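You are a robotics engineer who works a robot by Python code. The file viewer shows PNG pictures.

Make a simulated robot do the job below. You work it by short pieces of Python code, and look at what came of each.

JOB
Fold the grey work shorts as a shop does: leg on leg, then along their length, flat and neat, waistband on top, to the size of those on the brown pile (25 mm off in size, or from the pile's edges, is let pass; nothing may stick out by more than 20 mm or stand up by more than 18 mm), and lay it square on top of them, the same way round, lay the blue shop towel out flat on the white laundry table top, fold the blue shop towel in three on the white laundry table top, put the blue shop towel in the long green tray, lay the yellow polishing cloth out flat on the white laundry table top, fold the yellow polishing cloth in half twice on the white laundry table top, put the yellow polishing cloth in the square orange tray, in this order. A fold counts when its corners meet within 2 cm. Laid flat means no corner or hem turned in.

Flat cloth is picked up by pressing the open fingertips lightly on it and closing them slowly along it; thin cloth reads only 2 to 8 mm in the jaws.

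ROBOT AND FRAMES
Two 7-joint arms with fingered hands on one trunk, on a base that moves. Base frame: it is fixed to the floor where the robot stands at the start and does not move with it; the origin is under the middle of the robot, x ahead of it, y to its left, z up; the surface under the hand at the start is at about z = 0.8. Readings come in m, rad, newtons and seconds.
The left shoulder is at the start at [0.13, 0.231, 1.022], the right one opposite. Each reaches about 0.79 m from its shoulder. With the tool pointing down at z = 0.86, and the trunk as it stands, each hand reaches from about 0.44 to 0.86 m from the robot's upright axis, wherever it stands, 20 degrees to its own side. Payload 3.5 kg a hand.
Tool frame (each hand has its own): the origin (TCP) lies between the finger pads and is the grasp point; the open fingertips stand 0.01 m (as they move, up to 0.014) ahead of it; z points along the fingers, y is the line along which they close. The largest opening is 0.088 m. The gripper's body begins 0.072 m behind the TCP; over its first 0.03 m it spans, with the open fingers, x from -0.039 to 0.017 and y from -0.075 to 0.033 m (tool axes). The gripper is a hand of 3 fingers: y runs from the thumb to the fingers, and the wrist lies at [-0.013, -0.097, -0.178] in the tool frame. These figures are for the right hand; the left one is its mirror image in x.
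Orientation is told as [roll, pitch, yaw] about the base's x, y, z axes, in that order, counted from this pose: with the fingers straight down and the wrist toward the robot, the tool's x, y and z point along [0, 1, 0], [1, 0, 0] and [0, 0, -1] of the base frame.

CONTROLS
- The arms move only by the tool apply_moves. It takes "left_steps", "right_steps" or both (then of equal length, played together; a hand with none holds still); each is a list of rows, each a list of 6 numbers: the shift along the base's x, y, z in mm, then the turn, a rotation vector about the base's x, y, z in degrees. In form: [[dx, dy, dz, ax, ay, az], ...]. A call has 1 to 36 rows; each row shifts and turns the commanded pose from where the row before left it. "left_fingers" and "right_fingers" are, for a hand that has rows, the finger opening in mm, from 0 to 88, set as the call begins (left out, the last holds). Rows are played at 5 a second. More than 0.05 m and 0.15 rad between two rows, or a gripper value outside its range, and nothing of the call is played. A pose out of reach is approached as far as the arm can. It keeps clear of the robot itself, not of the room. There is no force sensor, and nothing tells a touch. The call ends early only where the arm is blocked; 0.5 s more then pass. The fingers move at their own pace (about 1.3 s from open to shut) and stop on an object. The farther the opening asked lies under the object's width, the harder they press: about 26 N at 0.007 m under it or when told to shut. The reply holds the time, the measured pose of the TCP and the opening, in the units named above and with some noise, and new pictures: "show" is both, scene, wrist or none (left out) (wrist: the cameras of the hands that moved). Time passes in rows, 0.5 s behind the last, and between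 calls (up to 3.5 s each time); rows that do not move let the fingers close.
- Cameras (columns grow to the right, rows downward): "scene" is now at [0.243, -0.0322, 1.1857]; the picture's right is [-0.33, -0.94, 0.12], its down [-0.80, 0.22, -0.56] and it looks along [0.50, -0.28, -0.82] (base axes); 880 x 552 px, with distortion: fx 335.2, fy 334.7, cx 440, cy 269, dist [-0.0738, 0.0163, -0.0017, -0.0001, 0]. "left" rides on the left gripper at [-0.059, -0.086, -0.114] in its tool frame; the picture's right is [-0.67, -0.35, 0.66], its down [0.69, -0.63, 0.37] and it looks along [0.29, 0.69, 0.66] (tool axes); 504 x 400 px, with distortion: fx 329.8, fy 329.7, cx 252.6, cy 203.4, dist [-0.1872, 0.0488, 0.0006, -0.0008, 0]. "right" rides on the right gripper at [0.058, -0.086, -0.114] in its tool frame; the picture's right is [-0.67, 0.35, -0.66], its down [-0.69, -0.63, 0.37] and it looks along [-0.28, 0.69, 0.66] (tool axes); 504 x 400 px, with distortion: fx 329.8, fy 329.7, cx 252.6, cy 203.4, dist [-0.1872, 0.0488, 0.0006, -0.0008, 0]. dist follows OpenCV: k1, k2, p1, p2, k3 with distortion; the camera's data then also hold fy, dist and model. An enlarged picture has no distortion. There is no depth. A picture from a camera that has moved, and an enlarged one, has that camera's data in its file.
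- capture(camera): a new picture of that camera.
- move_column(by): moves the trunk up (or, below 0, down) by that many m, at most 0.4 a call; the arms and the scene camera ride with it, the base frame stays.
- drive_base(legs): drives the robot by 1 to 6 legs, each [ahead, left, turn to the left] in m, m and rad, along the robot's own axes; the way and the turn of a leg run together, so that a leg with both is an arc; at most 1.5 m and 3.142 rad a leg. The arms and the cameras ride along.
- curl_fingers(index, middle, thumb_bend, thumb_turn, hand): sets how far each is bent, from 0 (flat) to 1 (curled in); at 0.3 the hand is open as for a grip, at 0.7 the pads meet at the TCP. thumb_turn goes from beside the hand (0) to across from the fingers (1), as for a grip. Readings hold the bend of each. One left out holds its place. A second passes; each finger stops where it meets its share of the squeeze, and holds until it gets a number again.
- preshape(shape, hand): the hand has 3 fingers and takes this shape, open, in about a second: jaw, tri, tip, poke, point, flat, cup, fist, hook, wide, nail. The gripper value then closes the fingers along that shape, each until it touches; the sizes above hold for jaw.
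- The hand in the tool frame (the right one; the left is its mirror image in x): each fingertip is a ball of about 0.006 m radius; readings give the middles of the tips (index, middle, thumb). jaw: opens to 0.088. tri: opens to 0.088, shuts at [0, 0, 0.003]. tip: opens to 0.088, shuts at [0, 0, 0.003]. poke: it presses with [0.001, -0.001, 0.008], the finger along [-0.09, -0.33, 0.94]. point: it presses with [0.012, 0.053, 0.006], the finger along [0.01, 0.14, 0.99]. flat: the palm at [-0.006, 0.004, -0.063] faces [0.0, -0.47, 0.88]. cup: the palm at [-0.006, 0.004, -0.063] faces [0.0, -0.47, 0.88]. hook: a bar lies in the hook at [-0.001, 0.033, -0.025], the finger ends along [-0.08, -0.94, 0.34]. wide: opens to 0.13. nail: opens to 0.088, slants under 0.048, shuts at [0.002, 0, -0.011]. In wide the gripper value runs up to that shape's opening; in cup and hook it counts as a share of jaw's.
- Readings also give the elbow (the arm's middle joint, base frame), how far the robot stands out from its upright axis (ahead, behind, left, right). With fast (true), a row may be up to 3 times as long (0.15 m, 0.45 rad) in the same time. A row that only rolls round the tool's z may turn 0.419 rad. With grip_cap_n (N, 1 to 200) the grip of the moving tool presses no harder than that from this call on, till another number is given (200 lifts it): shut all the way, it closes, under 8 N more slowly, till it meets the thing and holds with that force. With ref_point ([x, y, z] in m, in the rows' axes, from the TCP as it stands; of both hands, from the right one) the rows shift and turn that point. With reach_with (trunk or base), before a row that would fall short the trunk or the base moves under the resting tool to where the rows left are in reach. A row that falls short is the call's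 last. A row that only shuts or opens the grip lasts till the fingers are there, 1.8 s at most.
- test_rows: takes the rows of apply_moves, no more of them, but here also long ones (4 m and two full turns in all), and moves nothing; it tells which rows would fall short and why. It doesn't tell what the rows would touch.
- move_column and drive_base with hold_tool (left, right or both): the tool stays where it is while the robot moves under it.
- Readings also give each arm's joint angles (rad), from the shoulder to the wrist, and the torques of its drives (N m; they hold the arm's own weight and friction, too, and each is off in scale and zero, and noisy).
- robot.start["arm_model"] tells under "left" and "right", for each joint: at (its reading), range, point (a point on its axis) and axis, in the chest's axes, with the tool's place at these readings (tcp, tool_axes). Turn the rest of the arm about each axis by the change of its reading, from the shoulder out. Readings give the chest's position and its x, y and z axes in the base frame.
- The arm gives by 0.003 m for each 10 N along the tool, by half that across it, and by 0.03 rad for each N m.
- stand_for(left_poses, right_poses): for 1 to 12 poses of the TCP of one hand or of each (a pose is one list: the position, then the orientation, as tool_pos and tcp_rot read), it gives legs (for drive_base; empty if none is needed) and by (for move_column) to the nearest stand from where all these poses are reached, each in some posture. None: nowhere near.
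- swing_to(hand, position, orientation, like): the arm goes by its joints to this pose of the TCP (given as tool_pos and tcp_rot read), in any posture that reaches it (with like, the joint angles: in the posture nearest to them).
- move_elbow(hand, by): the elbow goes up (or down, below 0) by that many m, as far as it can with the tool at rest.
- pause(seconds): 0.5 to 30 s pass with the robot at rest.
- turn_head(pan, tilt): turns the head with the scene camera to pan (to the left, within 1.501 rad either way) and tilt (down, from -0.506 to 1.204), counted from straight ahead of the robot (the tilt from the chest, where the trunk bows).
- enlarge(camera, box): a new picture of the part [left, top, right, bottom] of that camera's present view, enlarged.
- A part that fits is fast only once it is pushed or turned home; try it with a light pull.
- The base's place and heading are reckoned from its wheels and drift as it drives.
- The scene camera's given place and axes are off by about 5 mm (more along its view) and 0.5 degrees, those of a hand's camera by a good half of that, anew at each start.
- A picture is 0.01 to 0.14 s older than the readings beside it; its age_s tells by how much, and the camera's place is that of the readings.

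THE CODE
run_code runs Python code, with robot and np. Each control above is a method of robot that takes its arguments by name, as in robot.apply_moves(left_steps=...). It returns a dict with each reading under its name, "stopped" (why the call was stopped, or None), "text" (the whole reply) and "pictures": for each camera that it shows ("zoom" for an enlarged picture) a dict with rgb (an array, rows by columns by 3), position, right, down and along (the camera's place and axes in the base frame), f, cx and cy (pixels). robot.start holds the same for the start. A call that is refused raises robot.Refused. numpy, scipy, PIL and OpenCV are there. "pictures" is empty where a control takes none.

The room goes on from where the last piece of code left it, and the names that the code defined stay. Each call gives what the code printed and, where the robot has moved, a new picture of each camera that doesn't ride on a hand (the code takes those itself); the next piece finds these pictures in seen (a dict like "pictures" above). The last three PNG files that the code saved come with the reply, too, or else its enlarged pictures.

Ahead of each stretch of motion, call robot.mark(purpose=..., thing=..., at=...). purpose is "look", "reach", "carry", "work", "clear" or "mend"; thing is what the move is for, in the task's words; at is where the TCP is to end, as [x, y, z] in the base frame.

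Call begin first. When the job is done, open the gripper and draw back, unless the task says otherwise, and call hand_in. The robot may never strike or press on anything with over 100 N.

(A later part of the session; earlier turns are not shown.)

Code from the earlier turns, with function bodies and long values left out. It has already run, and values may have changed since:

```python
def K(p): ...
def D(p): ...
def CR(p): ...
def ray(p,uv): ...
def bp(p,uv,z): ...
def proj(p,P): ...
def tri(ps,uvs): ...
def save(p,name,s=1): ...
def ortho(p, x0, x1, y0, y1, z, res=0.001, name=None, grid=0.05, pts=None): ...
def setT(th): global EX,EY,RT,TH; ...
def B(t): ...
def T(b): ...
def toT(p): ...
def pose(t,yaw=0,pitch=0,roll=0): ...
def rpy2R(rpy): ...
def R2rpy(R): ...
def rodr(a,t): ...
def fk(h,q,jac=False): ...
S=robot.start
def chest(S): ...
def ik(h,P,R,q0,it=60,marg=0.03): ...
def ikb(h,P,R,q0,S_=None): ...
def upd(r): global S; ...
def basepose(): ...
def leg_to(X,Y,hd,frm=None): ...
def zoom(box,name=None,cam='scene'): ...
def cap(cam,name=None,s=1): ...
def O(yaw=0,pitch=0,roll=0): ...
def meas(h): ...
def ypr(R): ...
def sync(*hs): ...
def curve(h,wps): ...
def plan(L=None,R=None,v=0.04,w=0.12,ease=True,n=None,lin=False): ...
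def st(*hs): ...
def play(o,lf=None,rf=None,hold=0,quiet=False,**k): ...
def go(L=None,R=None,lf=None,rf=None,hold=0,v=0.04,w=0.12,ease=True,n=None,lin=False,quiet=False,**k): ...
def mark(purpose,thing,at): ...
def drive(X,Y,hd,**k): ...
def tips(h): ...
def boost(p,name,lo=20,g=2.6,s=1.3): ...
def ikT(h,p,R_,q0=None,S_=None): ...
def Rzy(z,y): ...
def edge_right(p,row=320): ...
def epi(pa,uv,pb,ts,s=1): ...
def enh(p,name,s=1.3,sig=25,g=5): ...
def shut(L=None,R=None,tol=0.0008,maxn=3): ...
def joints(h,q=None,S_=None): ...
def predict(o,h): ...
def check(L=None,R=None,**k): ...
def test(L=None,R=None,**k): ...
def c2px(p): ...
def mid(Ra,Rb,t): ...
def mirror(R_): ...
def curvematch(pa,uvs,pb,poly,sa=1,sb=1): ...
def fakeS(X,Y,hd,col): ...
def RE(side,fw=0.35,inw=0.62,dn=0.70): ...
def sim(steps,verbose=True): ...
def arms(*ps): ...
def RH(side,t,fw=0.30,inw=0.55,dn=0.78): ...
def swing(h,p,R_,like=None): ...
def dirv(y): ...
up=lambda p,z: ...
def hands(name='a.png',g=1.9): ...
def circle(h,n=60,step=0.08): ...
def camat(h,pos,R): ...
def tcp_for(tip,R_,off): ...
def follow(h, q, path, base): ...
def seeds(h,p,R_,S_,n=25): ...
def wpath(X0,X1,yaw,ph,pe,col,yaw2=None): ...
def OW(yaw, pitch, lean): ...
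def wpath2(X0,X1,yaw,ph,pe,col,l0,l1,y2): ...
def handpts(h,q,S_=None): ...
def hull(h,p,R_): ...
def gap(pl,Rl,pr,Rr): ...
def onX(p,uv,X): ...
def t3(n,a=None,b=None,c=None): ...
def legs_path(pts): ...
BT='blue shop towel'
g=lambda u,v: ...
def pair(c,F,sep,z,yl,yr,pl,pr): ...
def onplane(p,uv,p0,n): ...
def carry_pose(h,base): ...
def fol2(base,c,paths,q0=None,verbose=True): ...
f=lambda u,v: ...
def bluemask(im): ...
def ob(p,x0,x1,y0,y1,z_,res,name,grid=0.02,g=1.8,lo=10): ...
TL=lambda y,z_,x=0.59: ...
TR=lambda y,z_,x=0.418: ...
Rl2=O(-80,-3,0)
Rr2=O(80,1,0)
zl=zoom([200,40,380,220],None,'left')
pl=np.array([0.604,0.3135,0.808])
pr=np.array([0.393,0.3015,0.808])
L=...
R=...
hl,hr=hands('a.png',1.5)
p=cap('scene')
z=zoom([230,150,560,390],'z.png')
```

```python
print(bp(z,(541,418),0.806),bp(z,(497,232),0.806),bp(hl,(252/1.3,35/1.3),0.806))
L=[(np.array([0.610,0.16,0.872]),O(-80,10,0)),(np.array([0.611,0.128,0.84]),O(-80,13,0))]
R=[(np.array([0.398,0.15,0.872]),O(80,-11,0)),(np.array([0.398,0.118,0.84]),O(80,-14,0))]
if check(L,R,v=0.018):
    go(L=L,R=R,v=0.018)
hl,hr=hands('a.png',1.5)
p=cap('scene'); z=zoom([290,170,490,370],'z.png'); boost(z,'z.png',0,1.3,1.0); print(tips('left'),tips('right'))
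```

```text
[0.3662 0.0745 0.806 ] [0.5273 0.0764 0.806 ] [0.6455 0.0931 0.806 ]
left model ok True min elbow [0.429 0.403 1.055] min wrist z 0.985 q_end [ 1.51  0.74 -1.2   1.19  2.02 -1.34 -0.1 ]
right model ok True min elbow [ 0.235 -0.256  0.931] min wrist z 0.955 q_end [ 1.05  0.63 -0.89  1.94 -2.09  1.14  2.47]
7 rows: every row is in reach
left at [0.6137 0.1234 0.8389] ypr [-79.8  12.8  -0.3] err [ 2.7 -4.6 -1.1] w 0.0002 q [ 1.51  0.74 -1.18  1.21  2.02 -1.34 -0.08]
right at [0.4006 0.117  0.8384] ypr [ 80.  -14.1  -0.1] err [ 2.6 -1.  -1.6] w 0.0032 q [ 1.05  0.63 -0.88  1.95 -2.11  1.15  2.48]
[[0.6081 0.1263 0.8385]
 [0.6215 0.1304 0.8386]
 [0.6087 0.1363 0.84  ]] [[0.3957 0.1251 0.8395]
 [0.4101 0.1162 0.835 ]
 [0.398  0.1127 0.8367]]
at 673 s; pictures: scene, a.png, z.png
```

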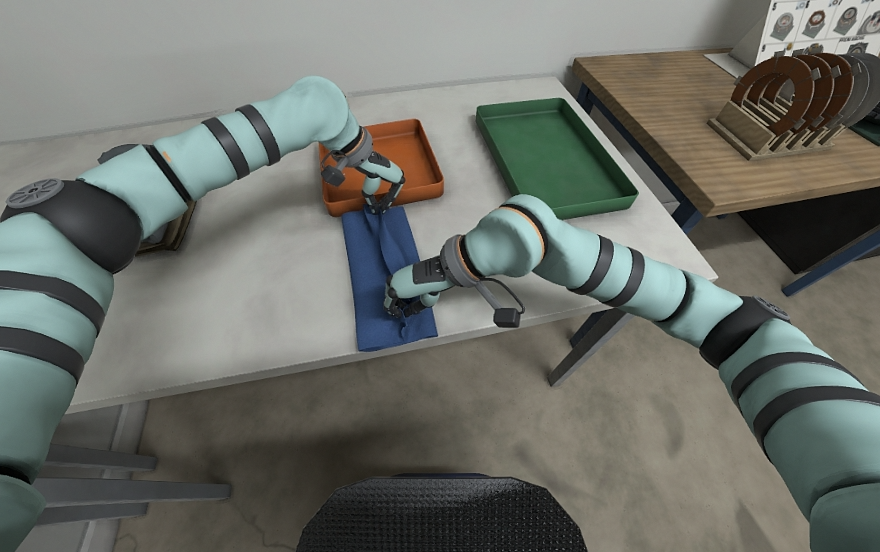

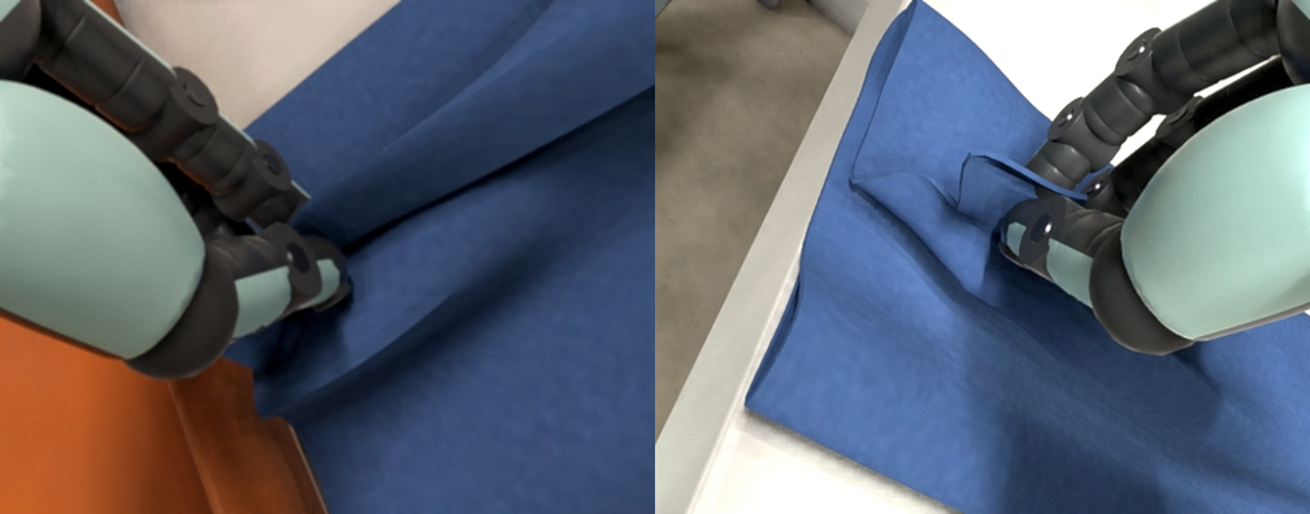

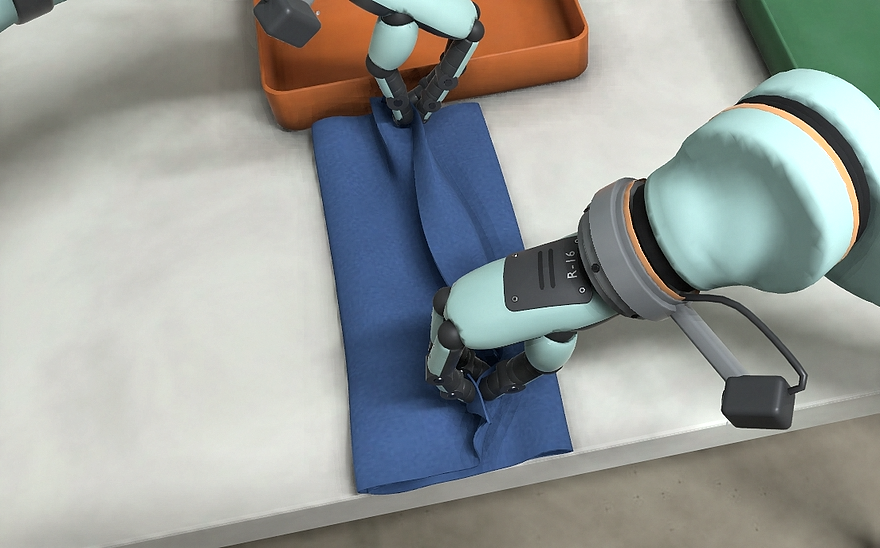

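```python
for uv in [(357,493),(340,300),(312,123),(572,451),(524,250),(478,103)]: print(uv,bp(z,uv,0.808).round(4))
```

```text
(357, 493) [0.3656 0.192  0.808 ]
(340, 300) [0.4908 0.1931 0.808 ]
(312, 123) [0.6436 0.2031 0.808 ]
(572, 451) [0.365  0.0745 0.808 ]
(524, 250) [0.5043 0.0765 0.808 ]
(478, 103) [0.6386 0.086  0.808 ]
at 673 s; pictures: none, as the robot has not moved
```

```python
mark('mend',BT,[0.61,0.27,0.845])
L=[(np.array([0.609,0.165,0.865]),O(-80,10,0)),(np.array([0.608,0.22,0.872]),O(-80,5,0)),(np.array([0.606,0.278,0.842]),O(-80,0,0))]
R=[(np.array([0.397,0.158,0.865]),O(80,-11,0)),(np.array([0.396,0.215,0.872]),O(80,-6,0)),(np.array([0.395,0.276,0.842]),O(80,-1,0))]
if check(L,R,v=0.022):
    go(L=L,R=R,v=0.022)
hl=cap('left'); hr=cap('right'); boost({'rgb':np.hstack([hl['rgb'],hr['rgb']])},'a.png',5,1.7,1.6)
p=cap('scene'); z=zoom([260,170,490,380],'z.png'); boost(z,'z.png',0,1.3,1.0); print(tips('left'),tips('right'))
```

```text
left model ok True min elbow [0.369 0.543 1.042] min wrist z 0.976 q_end [ 1.17  1.17 -0.95  1.45  2.22 -1.2  -0.48]
right model ok True min elbow [ 0.235 -0.256  0.928] min wrist z 0.955 q_end [ 1.41  0.14 -1.1   1.57 -2.35  1.3   2.76]
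9 rows: every row is in reach
left at [0.6068 0.2757 0.8385] ypr [-79.8   0.1  -0.6] err [ 0.8 -2.3 -3.5] w 0.0002 q [ 1.18  1.18 -0.96  1.47  2.22 -1.19 -0.48]
right at [0.3976 0.2746 0.8391] ypr [79.7 -0.7  0.3] err [ 2.6 -1.4 -2.9] w 0.0032 q [ 1.41  0.14 -1.11  1.58 -2.36  1.31  2.77]
[[0.6013 0.2783 0.8373]
 [0.6152 0.2835 0.837 ]
 [0.6018 0.2885 0.8365]] [[0.3927 0.2828 0.8385]
 [0.4065 0.2716 0.835 ]
 [0.3949 0.27   0.8385]]
at 676 s; pictures: scene, a.png, z.png
```

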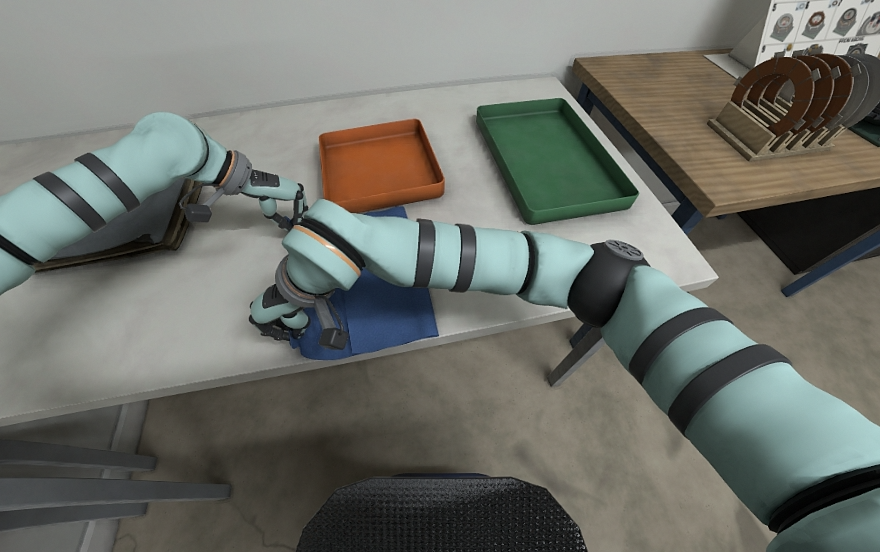

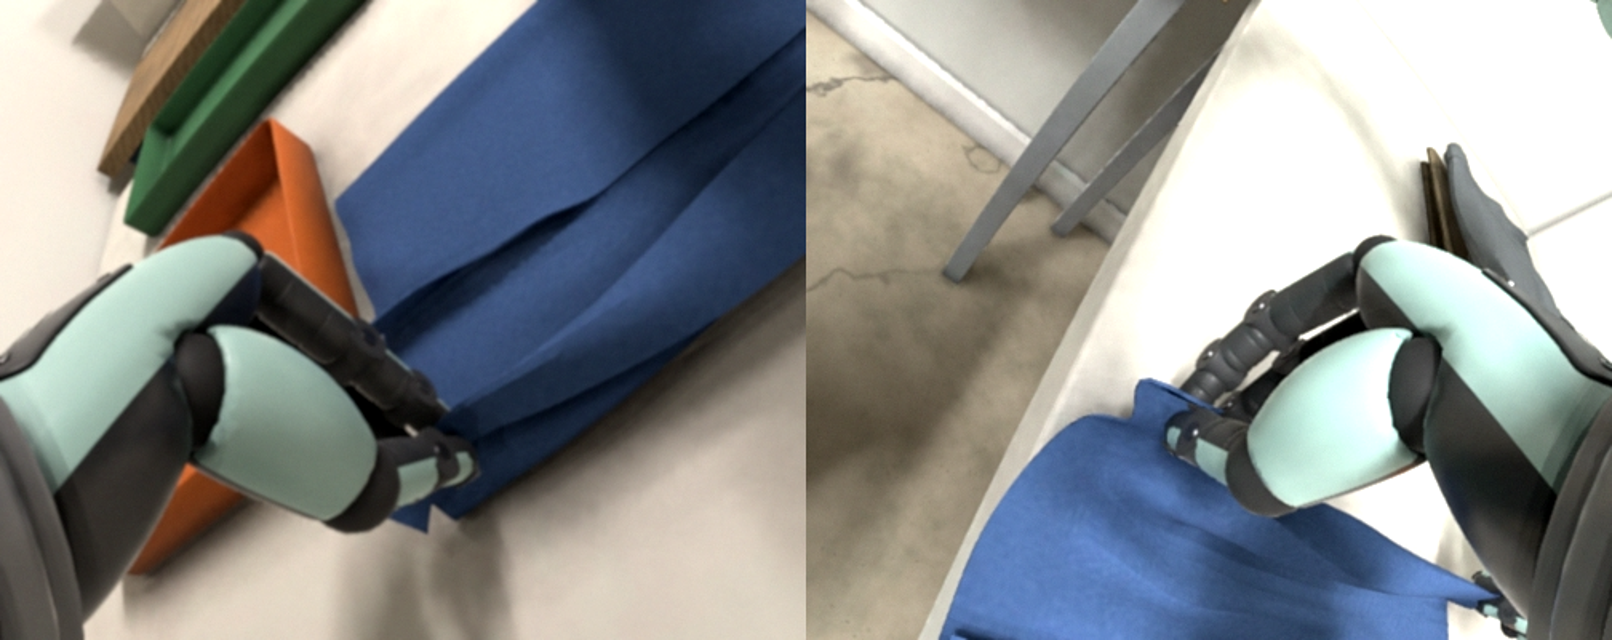

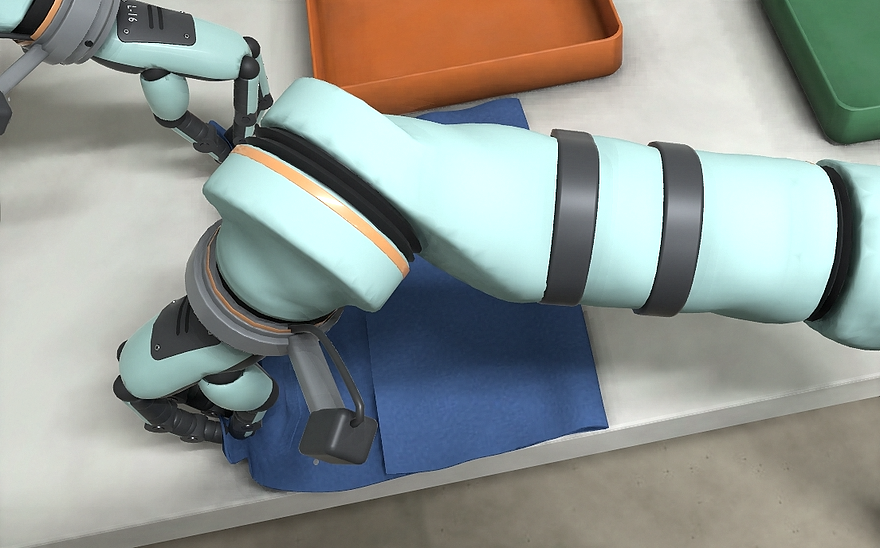

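```python
print(bp(z,(385,475),0.806),bp(z,(607,428),0.808),bp(z,(518,98),0.808))
mark('work',BT,[0.61,0.14,0.832])
L=[(np.array([0.606,0.25,0.86]),O(-80,3,0)),(np.array([0.607,0.215,0.867]),O(-80,6,0)),(np.array([0.608,0.175,0.855]),O(-80,10,0)),(np.array([0.608,0.145,0.835]),O(-80,13,0))]
R=[(np.array([0.395,0.248,0.86]),O(80,-4,0)),(np.array([0.395,0.212,0.867]),O(80,-7,0)),(np.array([0.396,0.172,0.855]),O(80,-11,0)),(np.array([0.396,0.141,0.835]),O(80,-14,0))]
if check(L,R,v=0.018):
    go(L=L,R=R,v=0.018)
hl,hr=hands('a.png',1.5)
p=cap('scene'); z=zoom([290,170,490,370],'z.png'); boost(z,'z.png',0,1.3,1.0); print(tips('left'),tips('right'))
```

```text
[0.3641 0.2033 0.806 ] [0.3648 0.0748 0.808 ] [0.6393 0.0859 0.808 ]
left model ok True min elbow [0.37  0.544 1.043] min wrist z 0.976 q_end [ 1.48  0.79 -1.19  1.26  2.02 -1.33 -0.1 ]
right model ok True min elbow [ 0.244 -0.24   0.926] min wrist z 0.95 q_end [ 1.07  0.57 -0.92  1.93 -2.15  1.13  2.53]
10 rows: every row is in reach
left at [0.6106 0.1434 0.8336] ypr [-79.8  12.7  -0.5] err [ 2.6 -1.6 -1.4] w 0.0002 q [ 1.47  0.79 -1.17  1.25  2.01 -1.33 -0.1 ]
right at [0.3977 0.1377 0.8333] ypr [ 80.3 -13.9  -0.2] err [ 1.7 -3.3 -1.7] w 0.0032 q [ 1.07  0.58 -0.93  1.93 -2.15  1.13  2.53]
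[[0.605  0.1462 0.8332]
 [0.619  0.1514 0.8335]
 [0.6045 0.1554 0.835 ]] [[0.394  0.1469 0.8352]
 [0.4074 0.1375 0.8284]
 [0.3952 0.1333 0.8316]]
at 679 s; pictures: scene, a.png, z.png
```

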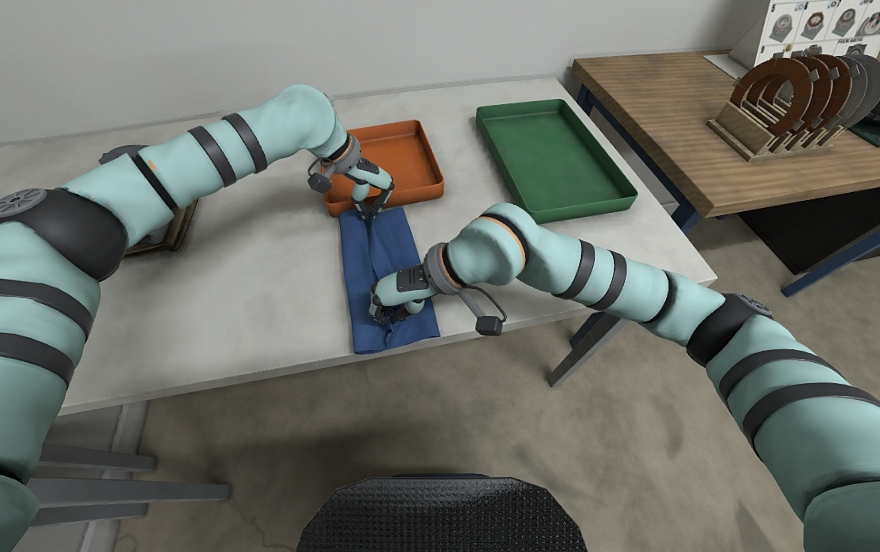

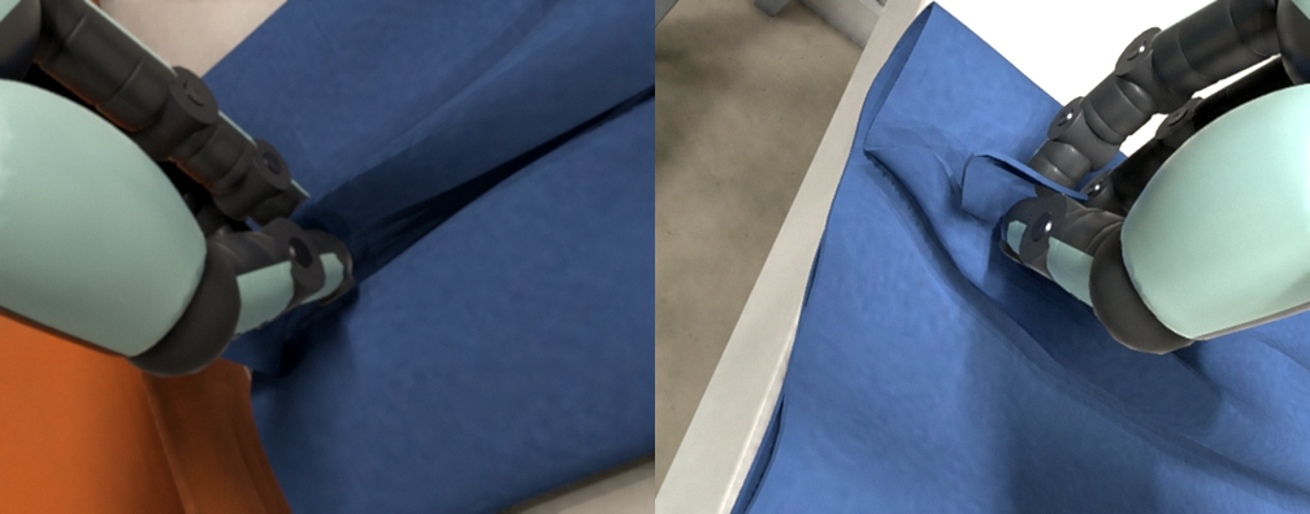

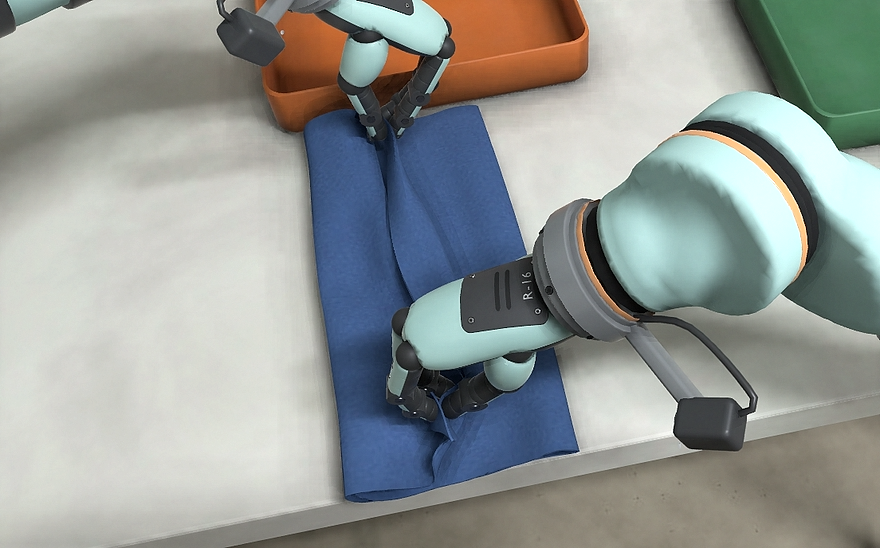

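```python
for uv in [(345,497),(322,300),(304,135),(578,451),(526,250),(477,106)]: print(uv,bp(z,uv,0.808).round(4))
zr=zoom([130,120,330,330],None,'right'); boost(zr,'a.png',10,1.6,1.7)
```

```text
(345, 497) [0.3653 0.199  0.808 ]
(322, 300) [0.4943 0.2046 0.808 ]
(304, 135) [0.6353 0.2099 0.808 ]
(578, 451) [0.365  0.0714 0.808 ]
(526, 250) [0.5054 0.0754 0.808 ]
(477, 106) [0.6379 0.0873 0.808 ]
at 679 s; pictures: a.png
```

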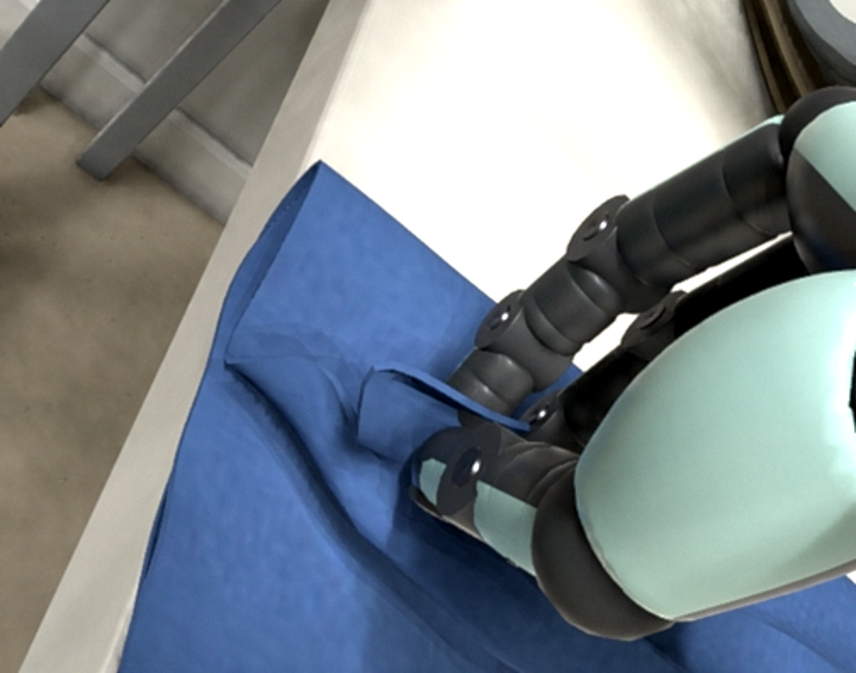

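```python
L=[(np.array([0.608,0.175,0.842]),O(-80,10,0))]
R=[(np.array([0.396,0.166,0.842]),O(80,-11,0))]
go(L=L,R=R,v=0.01)
hl,hr=hands('a.png',1.5)
p=cap('scene'); z=zoom([290,170,490,370],'z.png'); boost(z,'z.png',0,1.3,1.0); print(tips('left'),tips('right'))
```

```text
left at [0.6099 0.1718 0.8399] ypr [-79.7  10.   -0.2] err [ 1.9 -3.2 -2.1] w 0.0002 q [ 1.44  0.9  -1.16  1.34  2.04 -1.28 -0.14]
right at [0.3966 0.1625 0.8411] ypr [ 80.3 -10.7   0.2] err [ 0.6 -3.5 -0.9] w 0.0032 q [ 1.15  0.51 -0.97  1.9  -2.22  1.19  2.61]
[[0.6043 0.1746 0.8393]
 [0.6183 0.1798 0.8396]
 [0.6037 0.1839 0.8407]] [[0.3929 0.1717 0.8425]
 [0.4061 0.162  0.8361]
 [0.394  0.158  0.8397]]
at 680 s; pictures: scene, a.png, z.png
```

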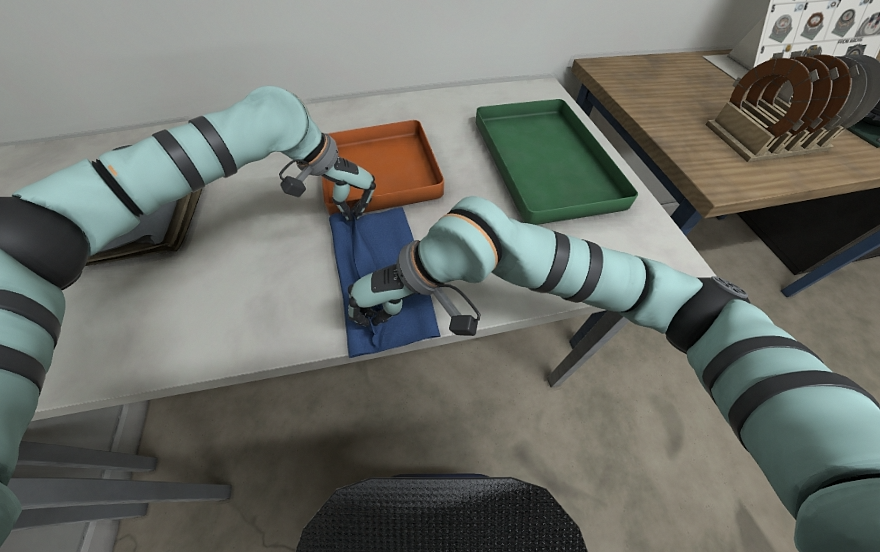

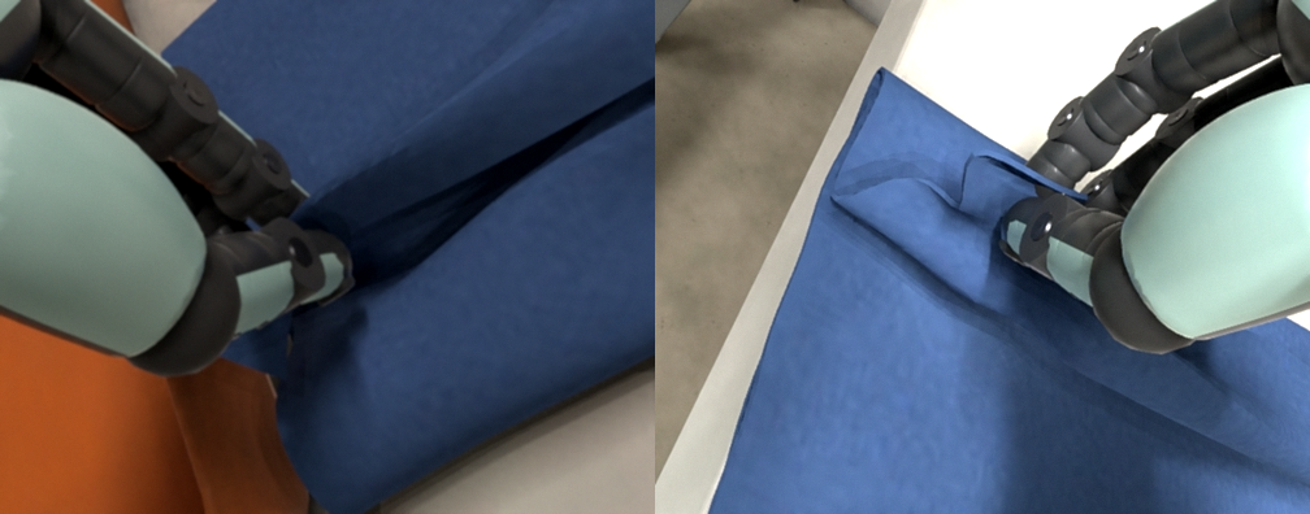

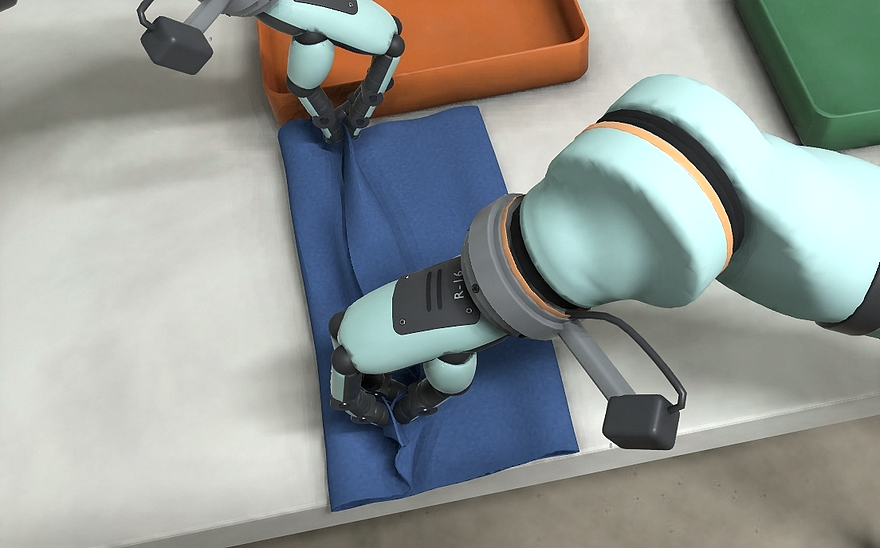

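```python
for uv in [(331,511),(306,300),(278,138),(578,451),(477,106)]: print(uv,bp(z,uv,0.808).round(4),bp(z,uv,0.814).round(4))
```

```text
(331, 511) [0.3592 0.2069 0.808 ] [0.3568 0.2057 0.814 ]
(306, 300) [0.4966 0.2144 0.808 ] [0.4924 0.2131 0.814 ]
(278, 138) [0.6366 0.2279 0.808 ] [0.6306 0.2264 0.814 ]
(578, 451) [0.3651 0.0715 0.808 ] [0.3626 0.072  0.814 ]
(477, 106) [0.6383 0.0873 0.808 ] [0.6323 0.0877 0.814 ]
at 680 s; pictures: none, as the robot has not moved
```

```python
mark('clear',BT,[0.61,0.1,0.86])
go(L=[(np.array([0.608,0.155,0.843]),O(-80,6,0))],R=[(np.array([0.396,0.144,0.843]),O(80,-7,0))],lf=48,rf=48,n=3,hold=1,ease=False)
hl,hr=hands('a.png',1.6)
p=cap('scene'); z=zoom([290,170,490,370],'z.png'); boost(z,'z.png',5,1.5,1.0); print(tips('left'),tips('right'))
```

```text
left at [0.6096 0.1518 0.8419] ypr [-79.7   5.7  -0.2] err [ 1.6 -3.2 -1.1] w 0.0486 q [ 1.41  0.88 -1.13  1.34  2.02 -1.22 -0.18]
right at [0.3973 0.1424 0.8415] ypr [79.9 -6.8  0.3] err [ 1.3 -1.6 -1.5] w 0.0472 q [ 1.18  0.55 -0.98  1.92 -2.21  1.25  2.61]
[[0.6103 0.1219 0.8359]
 [0.6234 0.1244 0.836 ]
 [0.6043 0.1819 0.8423]] [[0.397  0.1731 0.8412]
 [0.412  0.1704 0.8421]
 [0.3918 0.1126 0.8353]]
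at 681 s; pictures: scene, a.png, z.png
```

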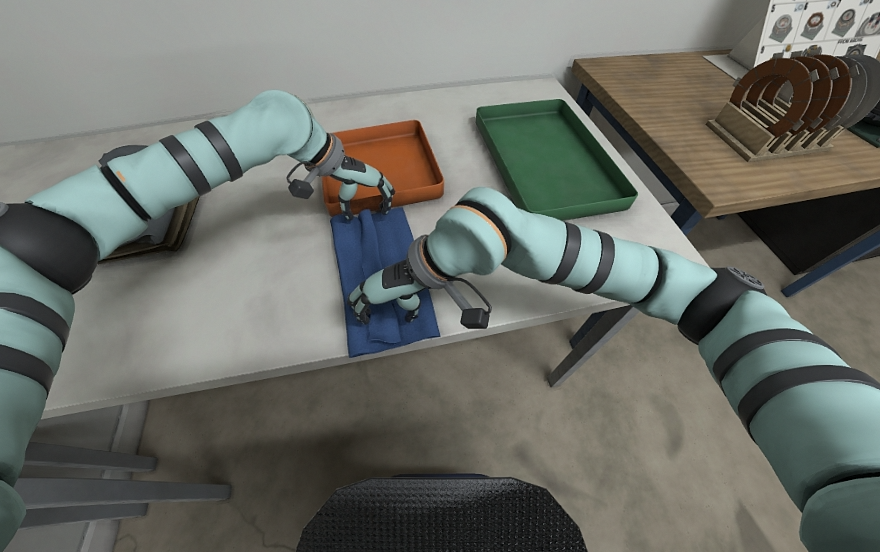

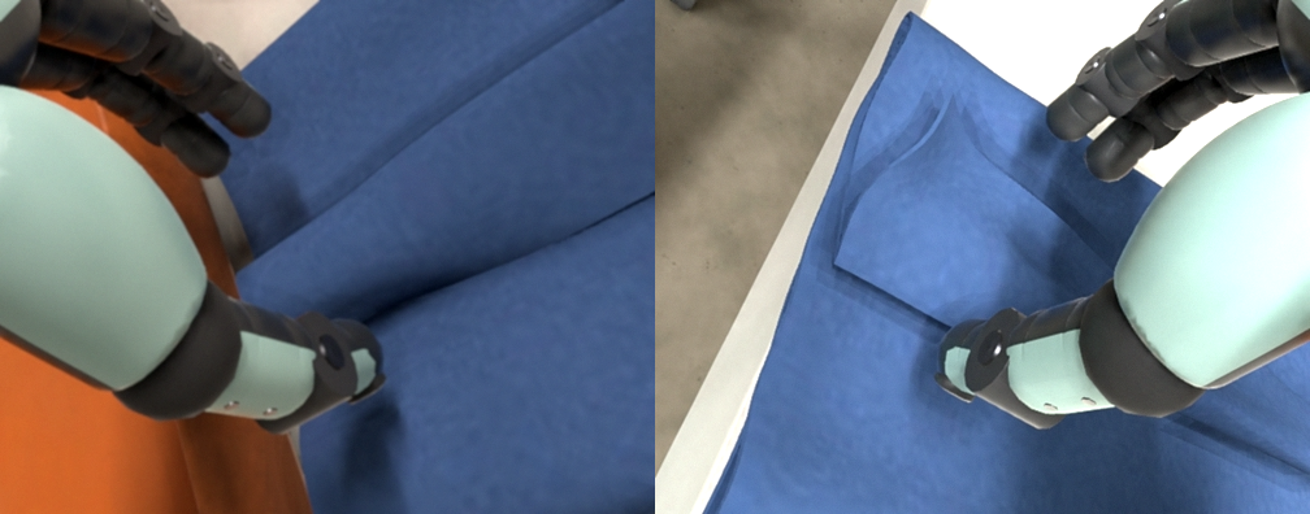

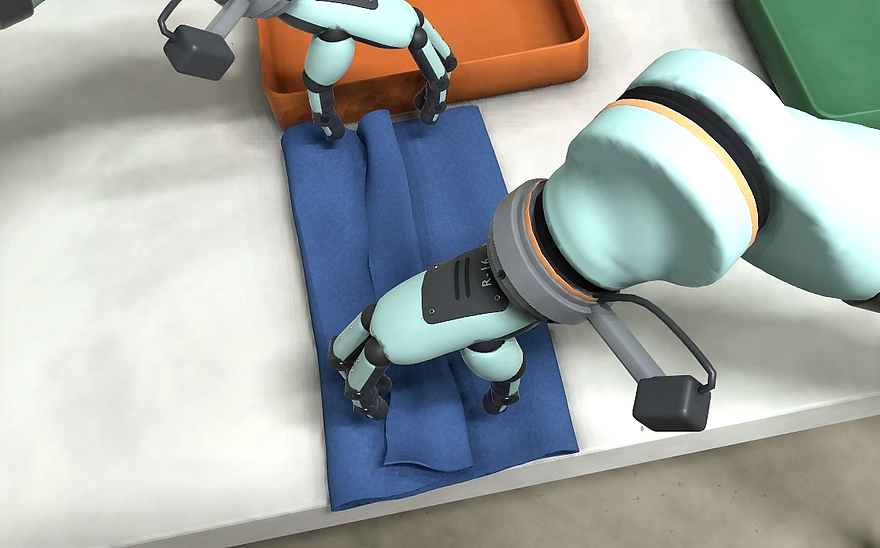

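```python
g=lambda u,v:((u-655.2)/1.3,v/1.3)
print(tri([hr,z],[g(950,98),(384,465)])); print(tri([hr,z],[g(836,263),(472,466)])); print(tri([hr,z],[g(908,13),(331,511)]))
curvematch(hl,[(655/1.3,195/1.3),(550/1.3,243/1.3),(430/1.3,292/1.3)],z,[(366,150),(365,200),(369,250),(374,290)])
curvematch(hl,[(600/1.3,12/1.3),(450/1.3,118/1.3),(300/1.3,225/1.3)],z,[(387,110),(403,160),(415,220),(422,268)])
print(bp(z,(372,111),0.82),bp(z,(372,111),0.83))
```

```text
(array([0.3776, 0.1758, 0.8171]), [6.721953127167785, 4.018364280410562])
(array([0.3722, 0.1303, 0.8042]), [6.71508028124245, 3.2699626555014647])
(array([0.3643, 0.2087, 0.8006]), [5.240691363337784, 3.5266366102879534])
(503.8461538461538, 150.0) [0.5495 0.1736 0.8042] err 0.2 [367. 226.]
(423.07692307692304, 186.9230769230769) [0.5713 0.1729 0.8057] err 0.1 [365. 199.]
(330.7692307692308, 224.6153846153846) [0.5997 0.1703 0.8045] err 1.6 [366. 168.]
(461.53846153846155, 9.23076923076923) [0.5376 0.1414 0.8184] err 0.1 [415. 218.]
(346.15384615384613, 90.76923076923076) [0.5741 0.1433 0.8186] err 1.8 [406. 175.]
(230.76923076923077, 173.07692307692307) [0.6161 0.1475 0.8215] err 0.8 [393. 128.]
[0.6368 0.1602 0.82  ] [0.6265 0.1592 0.83  ]
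at 681 s; pictures: none, as the robot has not moved
```

```python
Rl=O(-80,-8,0); Rr=O(80,8,0)
offl=np.array(S['left_fingertips'][2]); offr=np.mean(S['right_fingertips'][:2],0)
TL=lambda y,z_,x=0.597:(np.array([x,y,z_])-Rl@offl,Rl); TR=lambda y,z_,x=0.408:(np.array([x,y,z_])-Rr@offr,Rr)
mark('work',BT,TL(0.085,0.82)[0])
L=[TL(0.182,0.834),TL(0.173,0.8205),TL(0.135,0.8195),TL(0.092,0.8205),TL(0.075,0.855)]
R=[TR(0.184,0.834),TR(0.175,0.8205),TR(0.13,0.819),TR(0.082,0.8205),TR(0.065,0.855)]
vv=[0.012,0.01,0.012,0.014,0.025]
if check(L,R,v=vv):
    go(L=L,R=R,v=vv)
hl=cap('left'); hr=cap('right'); boost({'rgb':np.hstack([hl['rgb'],hr['rgb']])},'a.png',5,1.6,1.6)
p=cap('scene'); z=zoom([290,170,490,370],'z.png'); boost(z,'z.png',5,1.5,1.0)
```

```text
left model ok True min elbow [0.414 0.43  1.009] min wrist z 0.95 q_end [ 1.42  0.69 -1.07  1.27  1.94 -1.   -0.21]
right model ok True min elbow [ 0.266 -0.228  0.952] min wrist z 0.968 q_end [ 1.31  0.8  -1.01  1.96 -2.08  1.45  2.46]
14 rows: every row is in reach
left at [0.6048 0.0421 0.8628] ypr [-79.5  -8.1  -0.3] err [ 2.8 -3.4  0.9] w 0.0481 q [ 1.41  0.69 -1.04  1.28  1.92 -1.02 -0.19]
right at [0.4033 0.033  0.8579] ypr [80.   8.1  0.2] err [ 2.2 -3.6 -4.6] w 0.0472 q [ 1.32  0.8  -1.02  1.96 -2.08  1.45  2.47]
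at 685 s; pictures: scene, a.png, z.png
```

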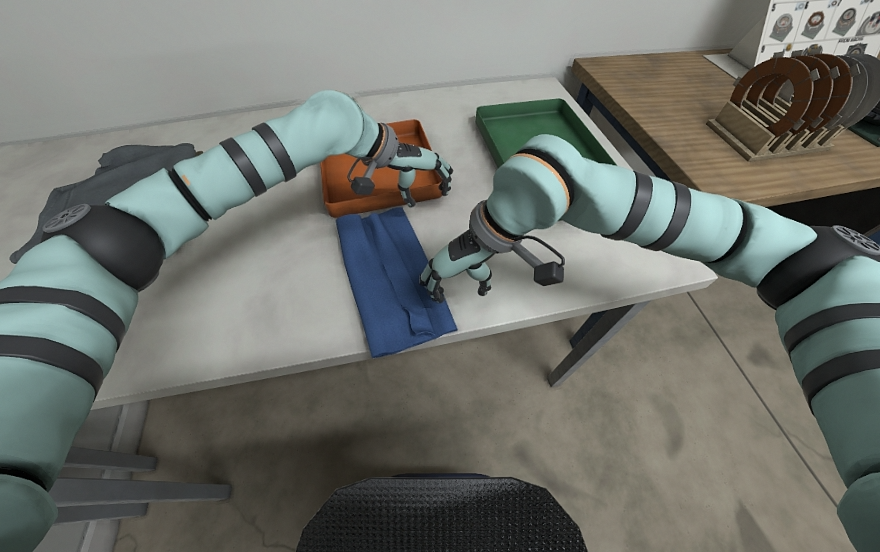

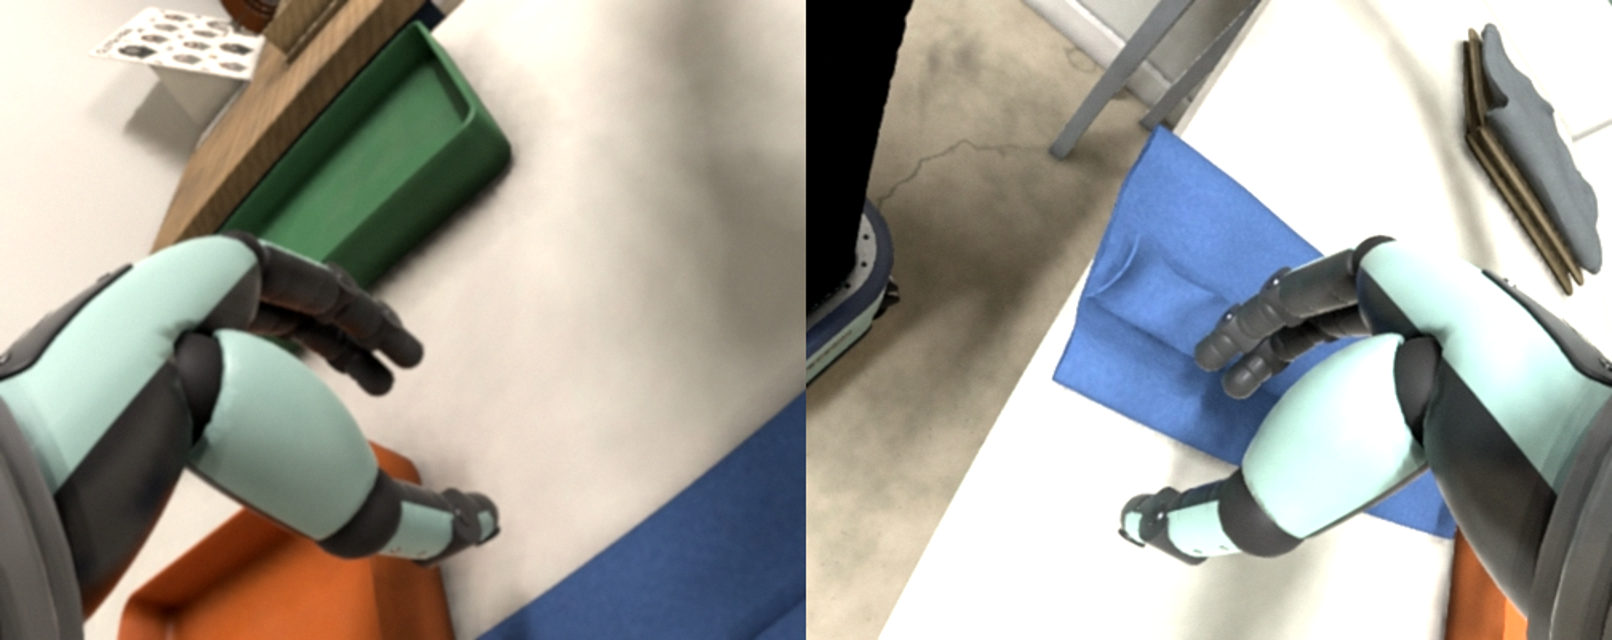

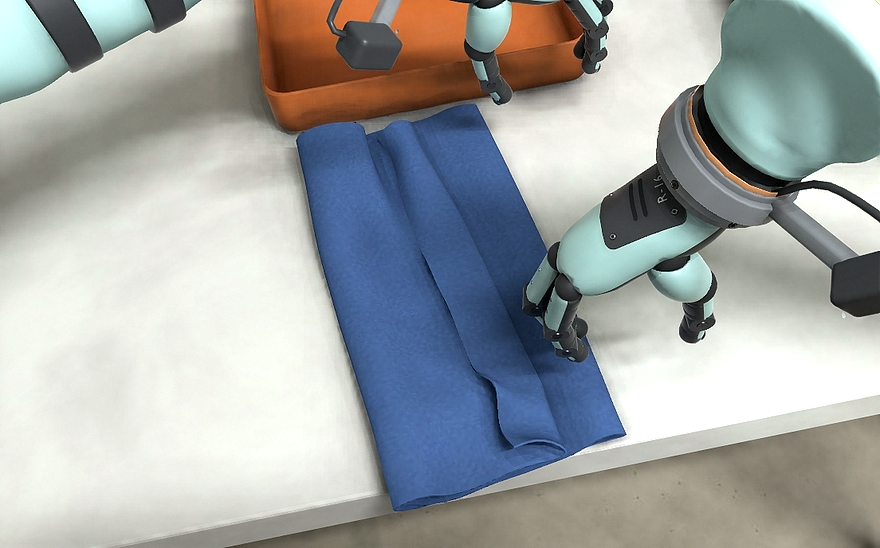

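```python
z=zoom([320,195,470,365],'z.png'); boost(z,'z.png',10,1.7,1.0)
ob(z,0.33,0.68,0.0,0.26,0.81,0.0004,'o.png',g=1.7)
zr=zoom([130,60,330,280],None,'right'); boost(zr,'a.png',10,1.4,1.7)
```

```text
at 685 s; pictures: z.png, o.png, a.png
```

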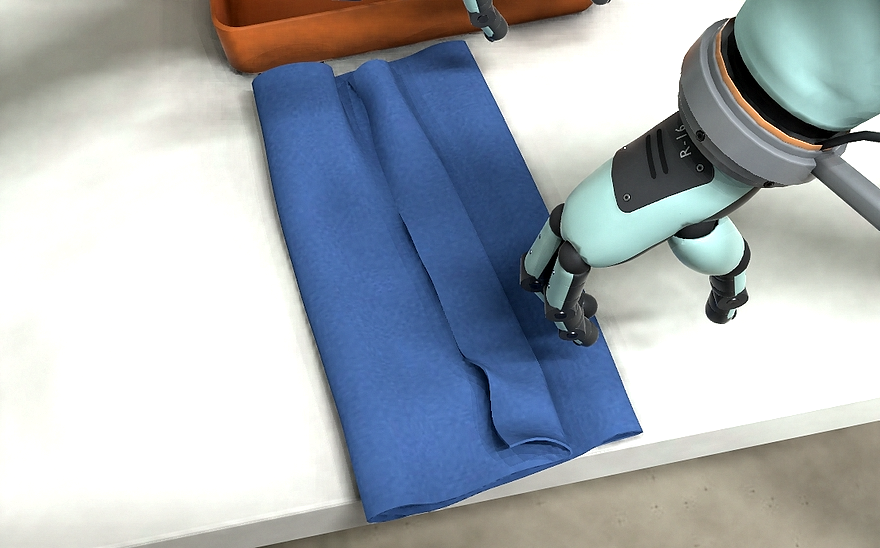

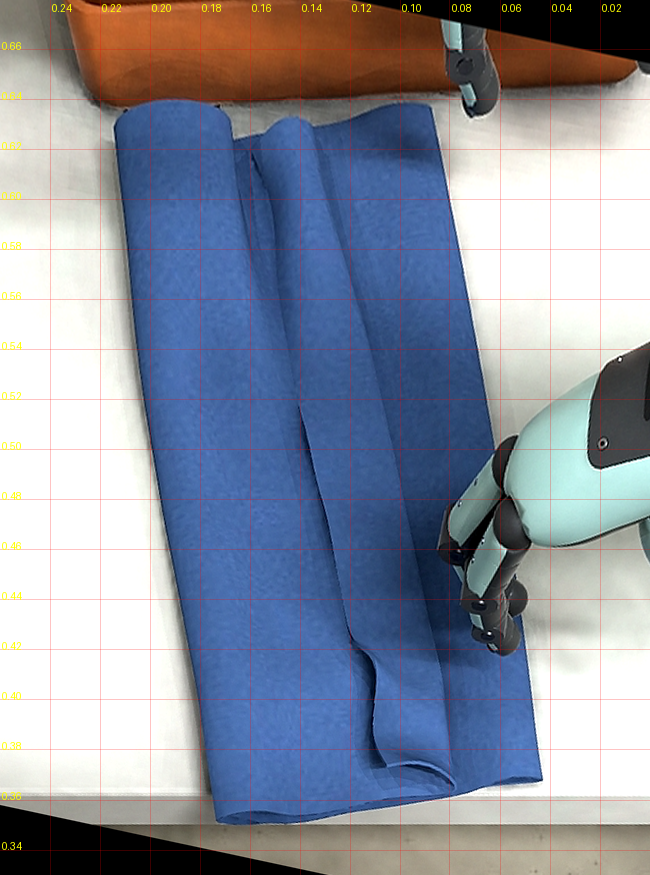

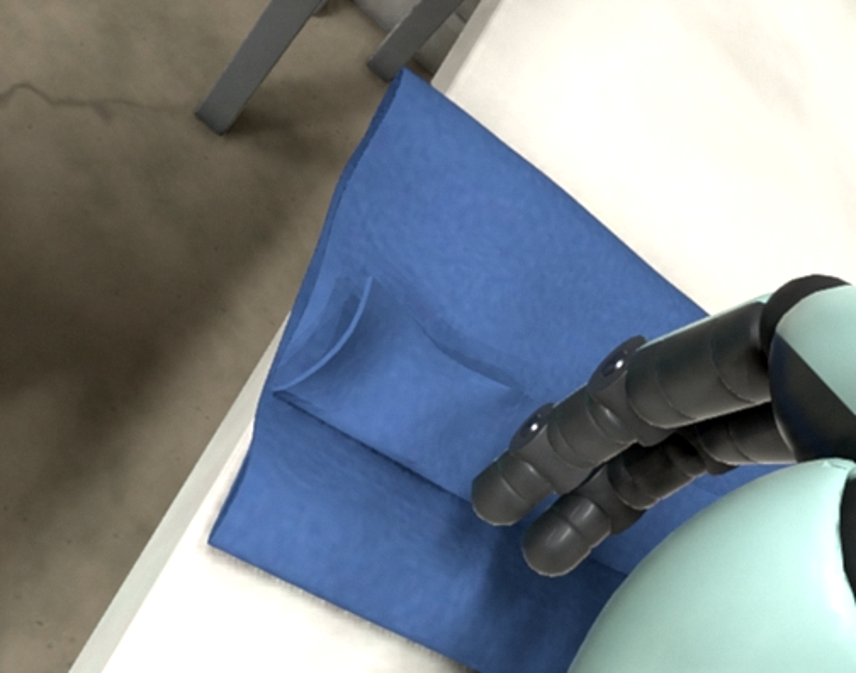

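```python
Rl=O(-82,-3,0); Rr=O(88,3,0)
pl=np.array([0.590,0.160,0.8135]); pr=np.array([0.405,0.122,0.8135])
mark('mend',BT,pl)
L=[(up(pl,0.85),Rl),(up(pl,0.836),Rl)]; R=[(up(pr,0.85),Rr),(up(pr,0.836),Rr)]
print(check(L+[(pl,Rl)],R+[(pr,Rr)],v=0.03), gap(pl,Rl,pr,Rr))
go(L=L,R=R,lf=15,rf=17,v=[0.03,0.015])
print(tips('left'),tips('right')); hands('a.png',1.6)
```

```text
left model ok True min elbow [0.398 0.481 1.011] min wrist z 0.944 q_end [ 1.22  0.92 -1.01  1.45  2.   -1.06 -0.35]
right model ok True min elbow [ 0.284 -0.221  0.976] min wrist z 0.951 q_end [ 1.29  0.55 -1.1   1.78 -2.11  1.32  2.39]
7 rows: every row is in reach
True 0.09513269159291586
left at [0.5916 0.1564 0.834 ] ypr [-82.   -3.   -0.3] err [ 1.6 -3.6 -2. ] w 0.014 q [ 1.27  0.95 -1.02  1.47  2.02 -1.09 -0.3 ]
right at [0.4062 0.1216 0.8345] ypr [87.8  3.3  0.3] err [ 1.2 -0.4 -1.5] w 0.0166 q [ 1.33  0.56 -1.07  1.8  -2.1   1.37  2.41]
[[0.5886 0.1419 0.8308]
 [0.602  0.1442 0.8312]
 [0.59   0.1707 0.8313]] [[0.4022 0.1352 0.8308]
 [0.4171 0.135  0.83  ]
 [0.4063 0.1078 0.833 ]]
at 688 s; pictures: scene, a.png
```

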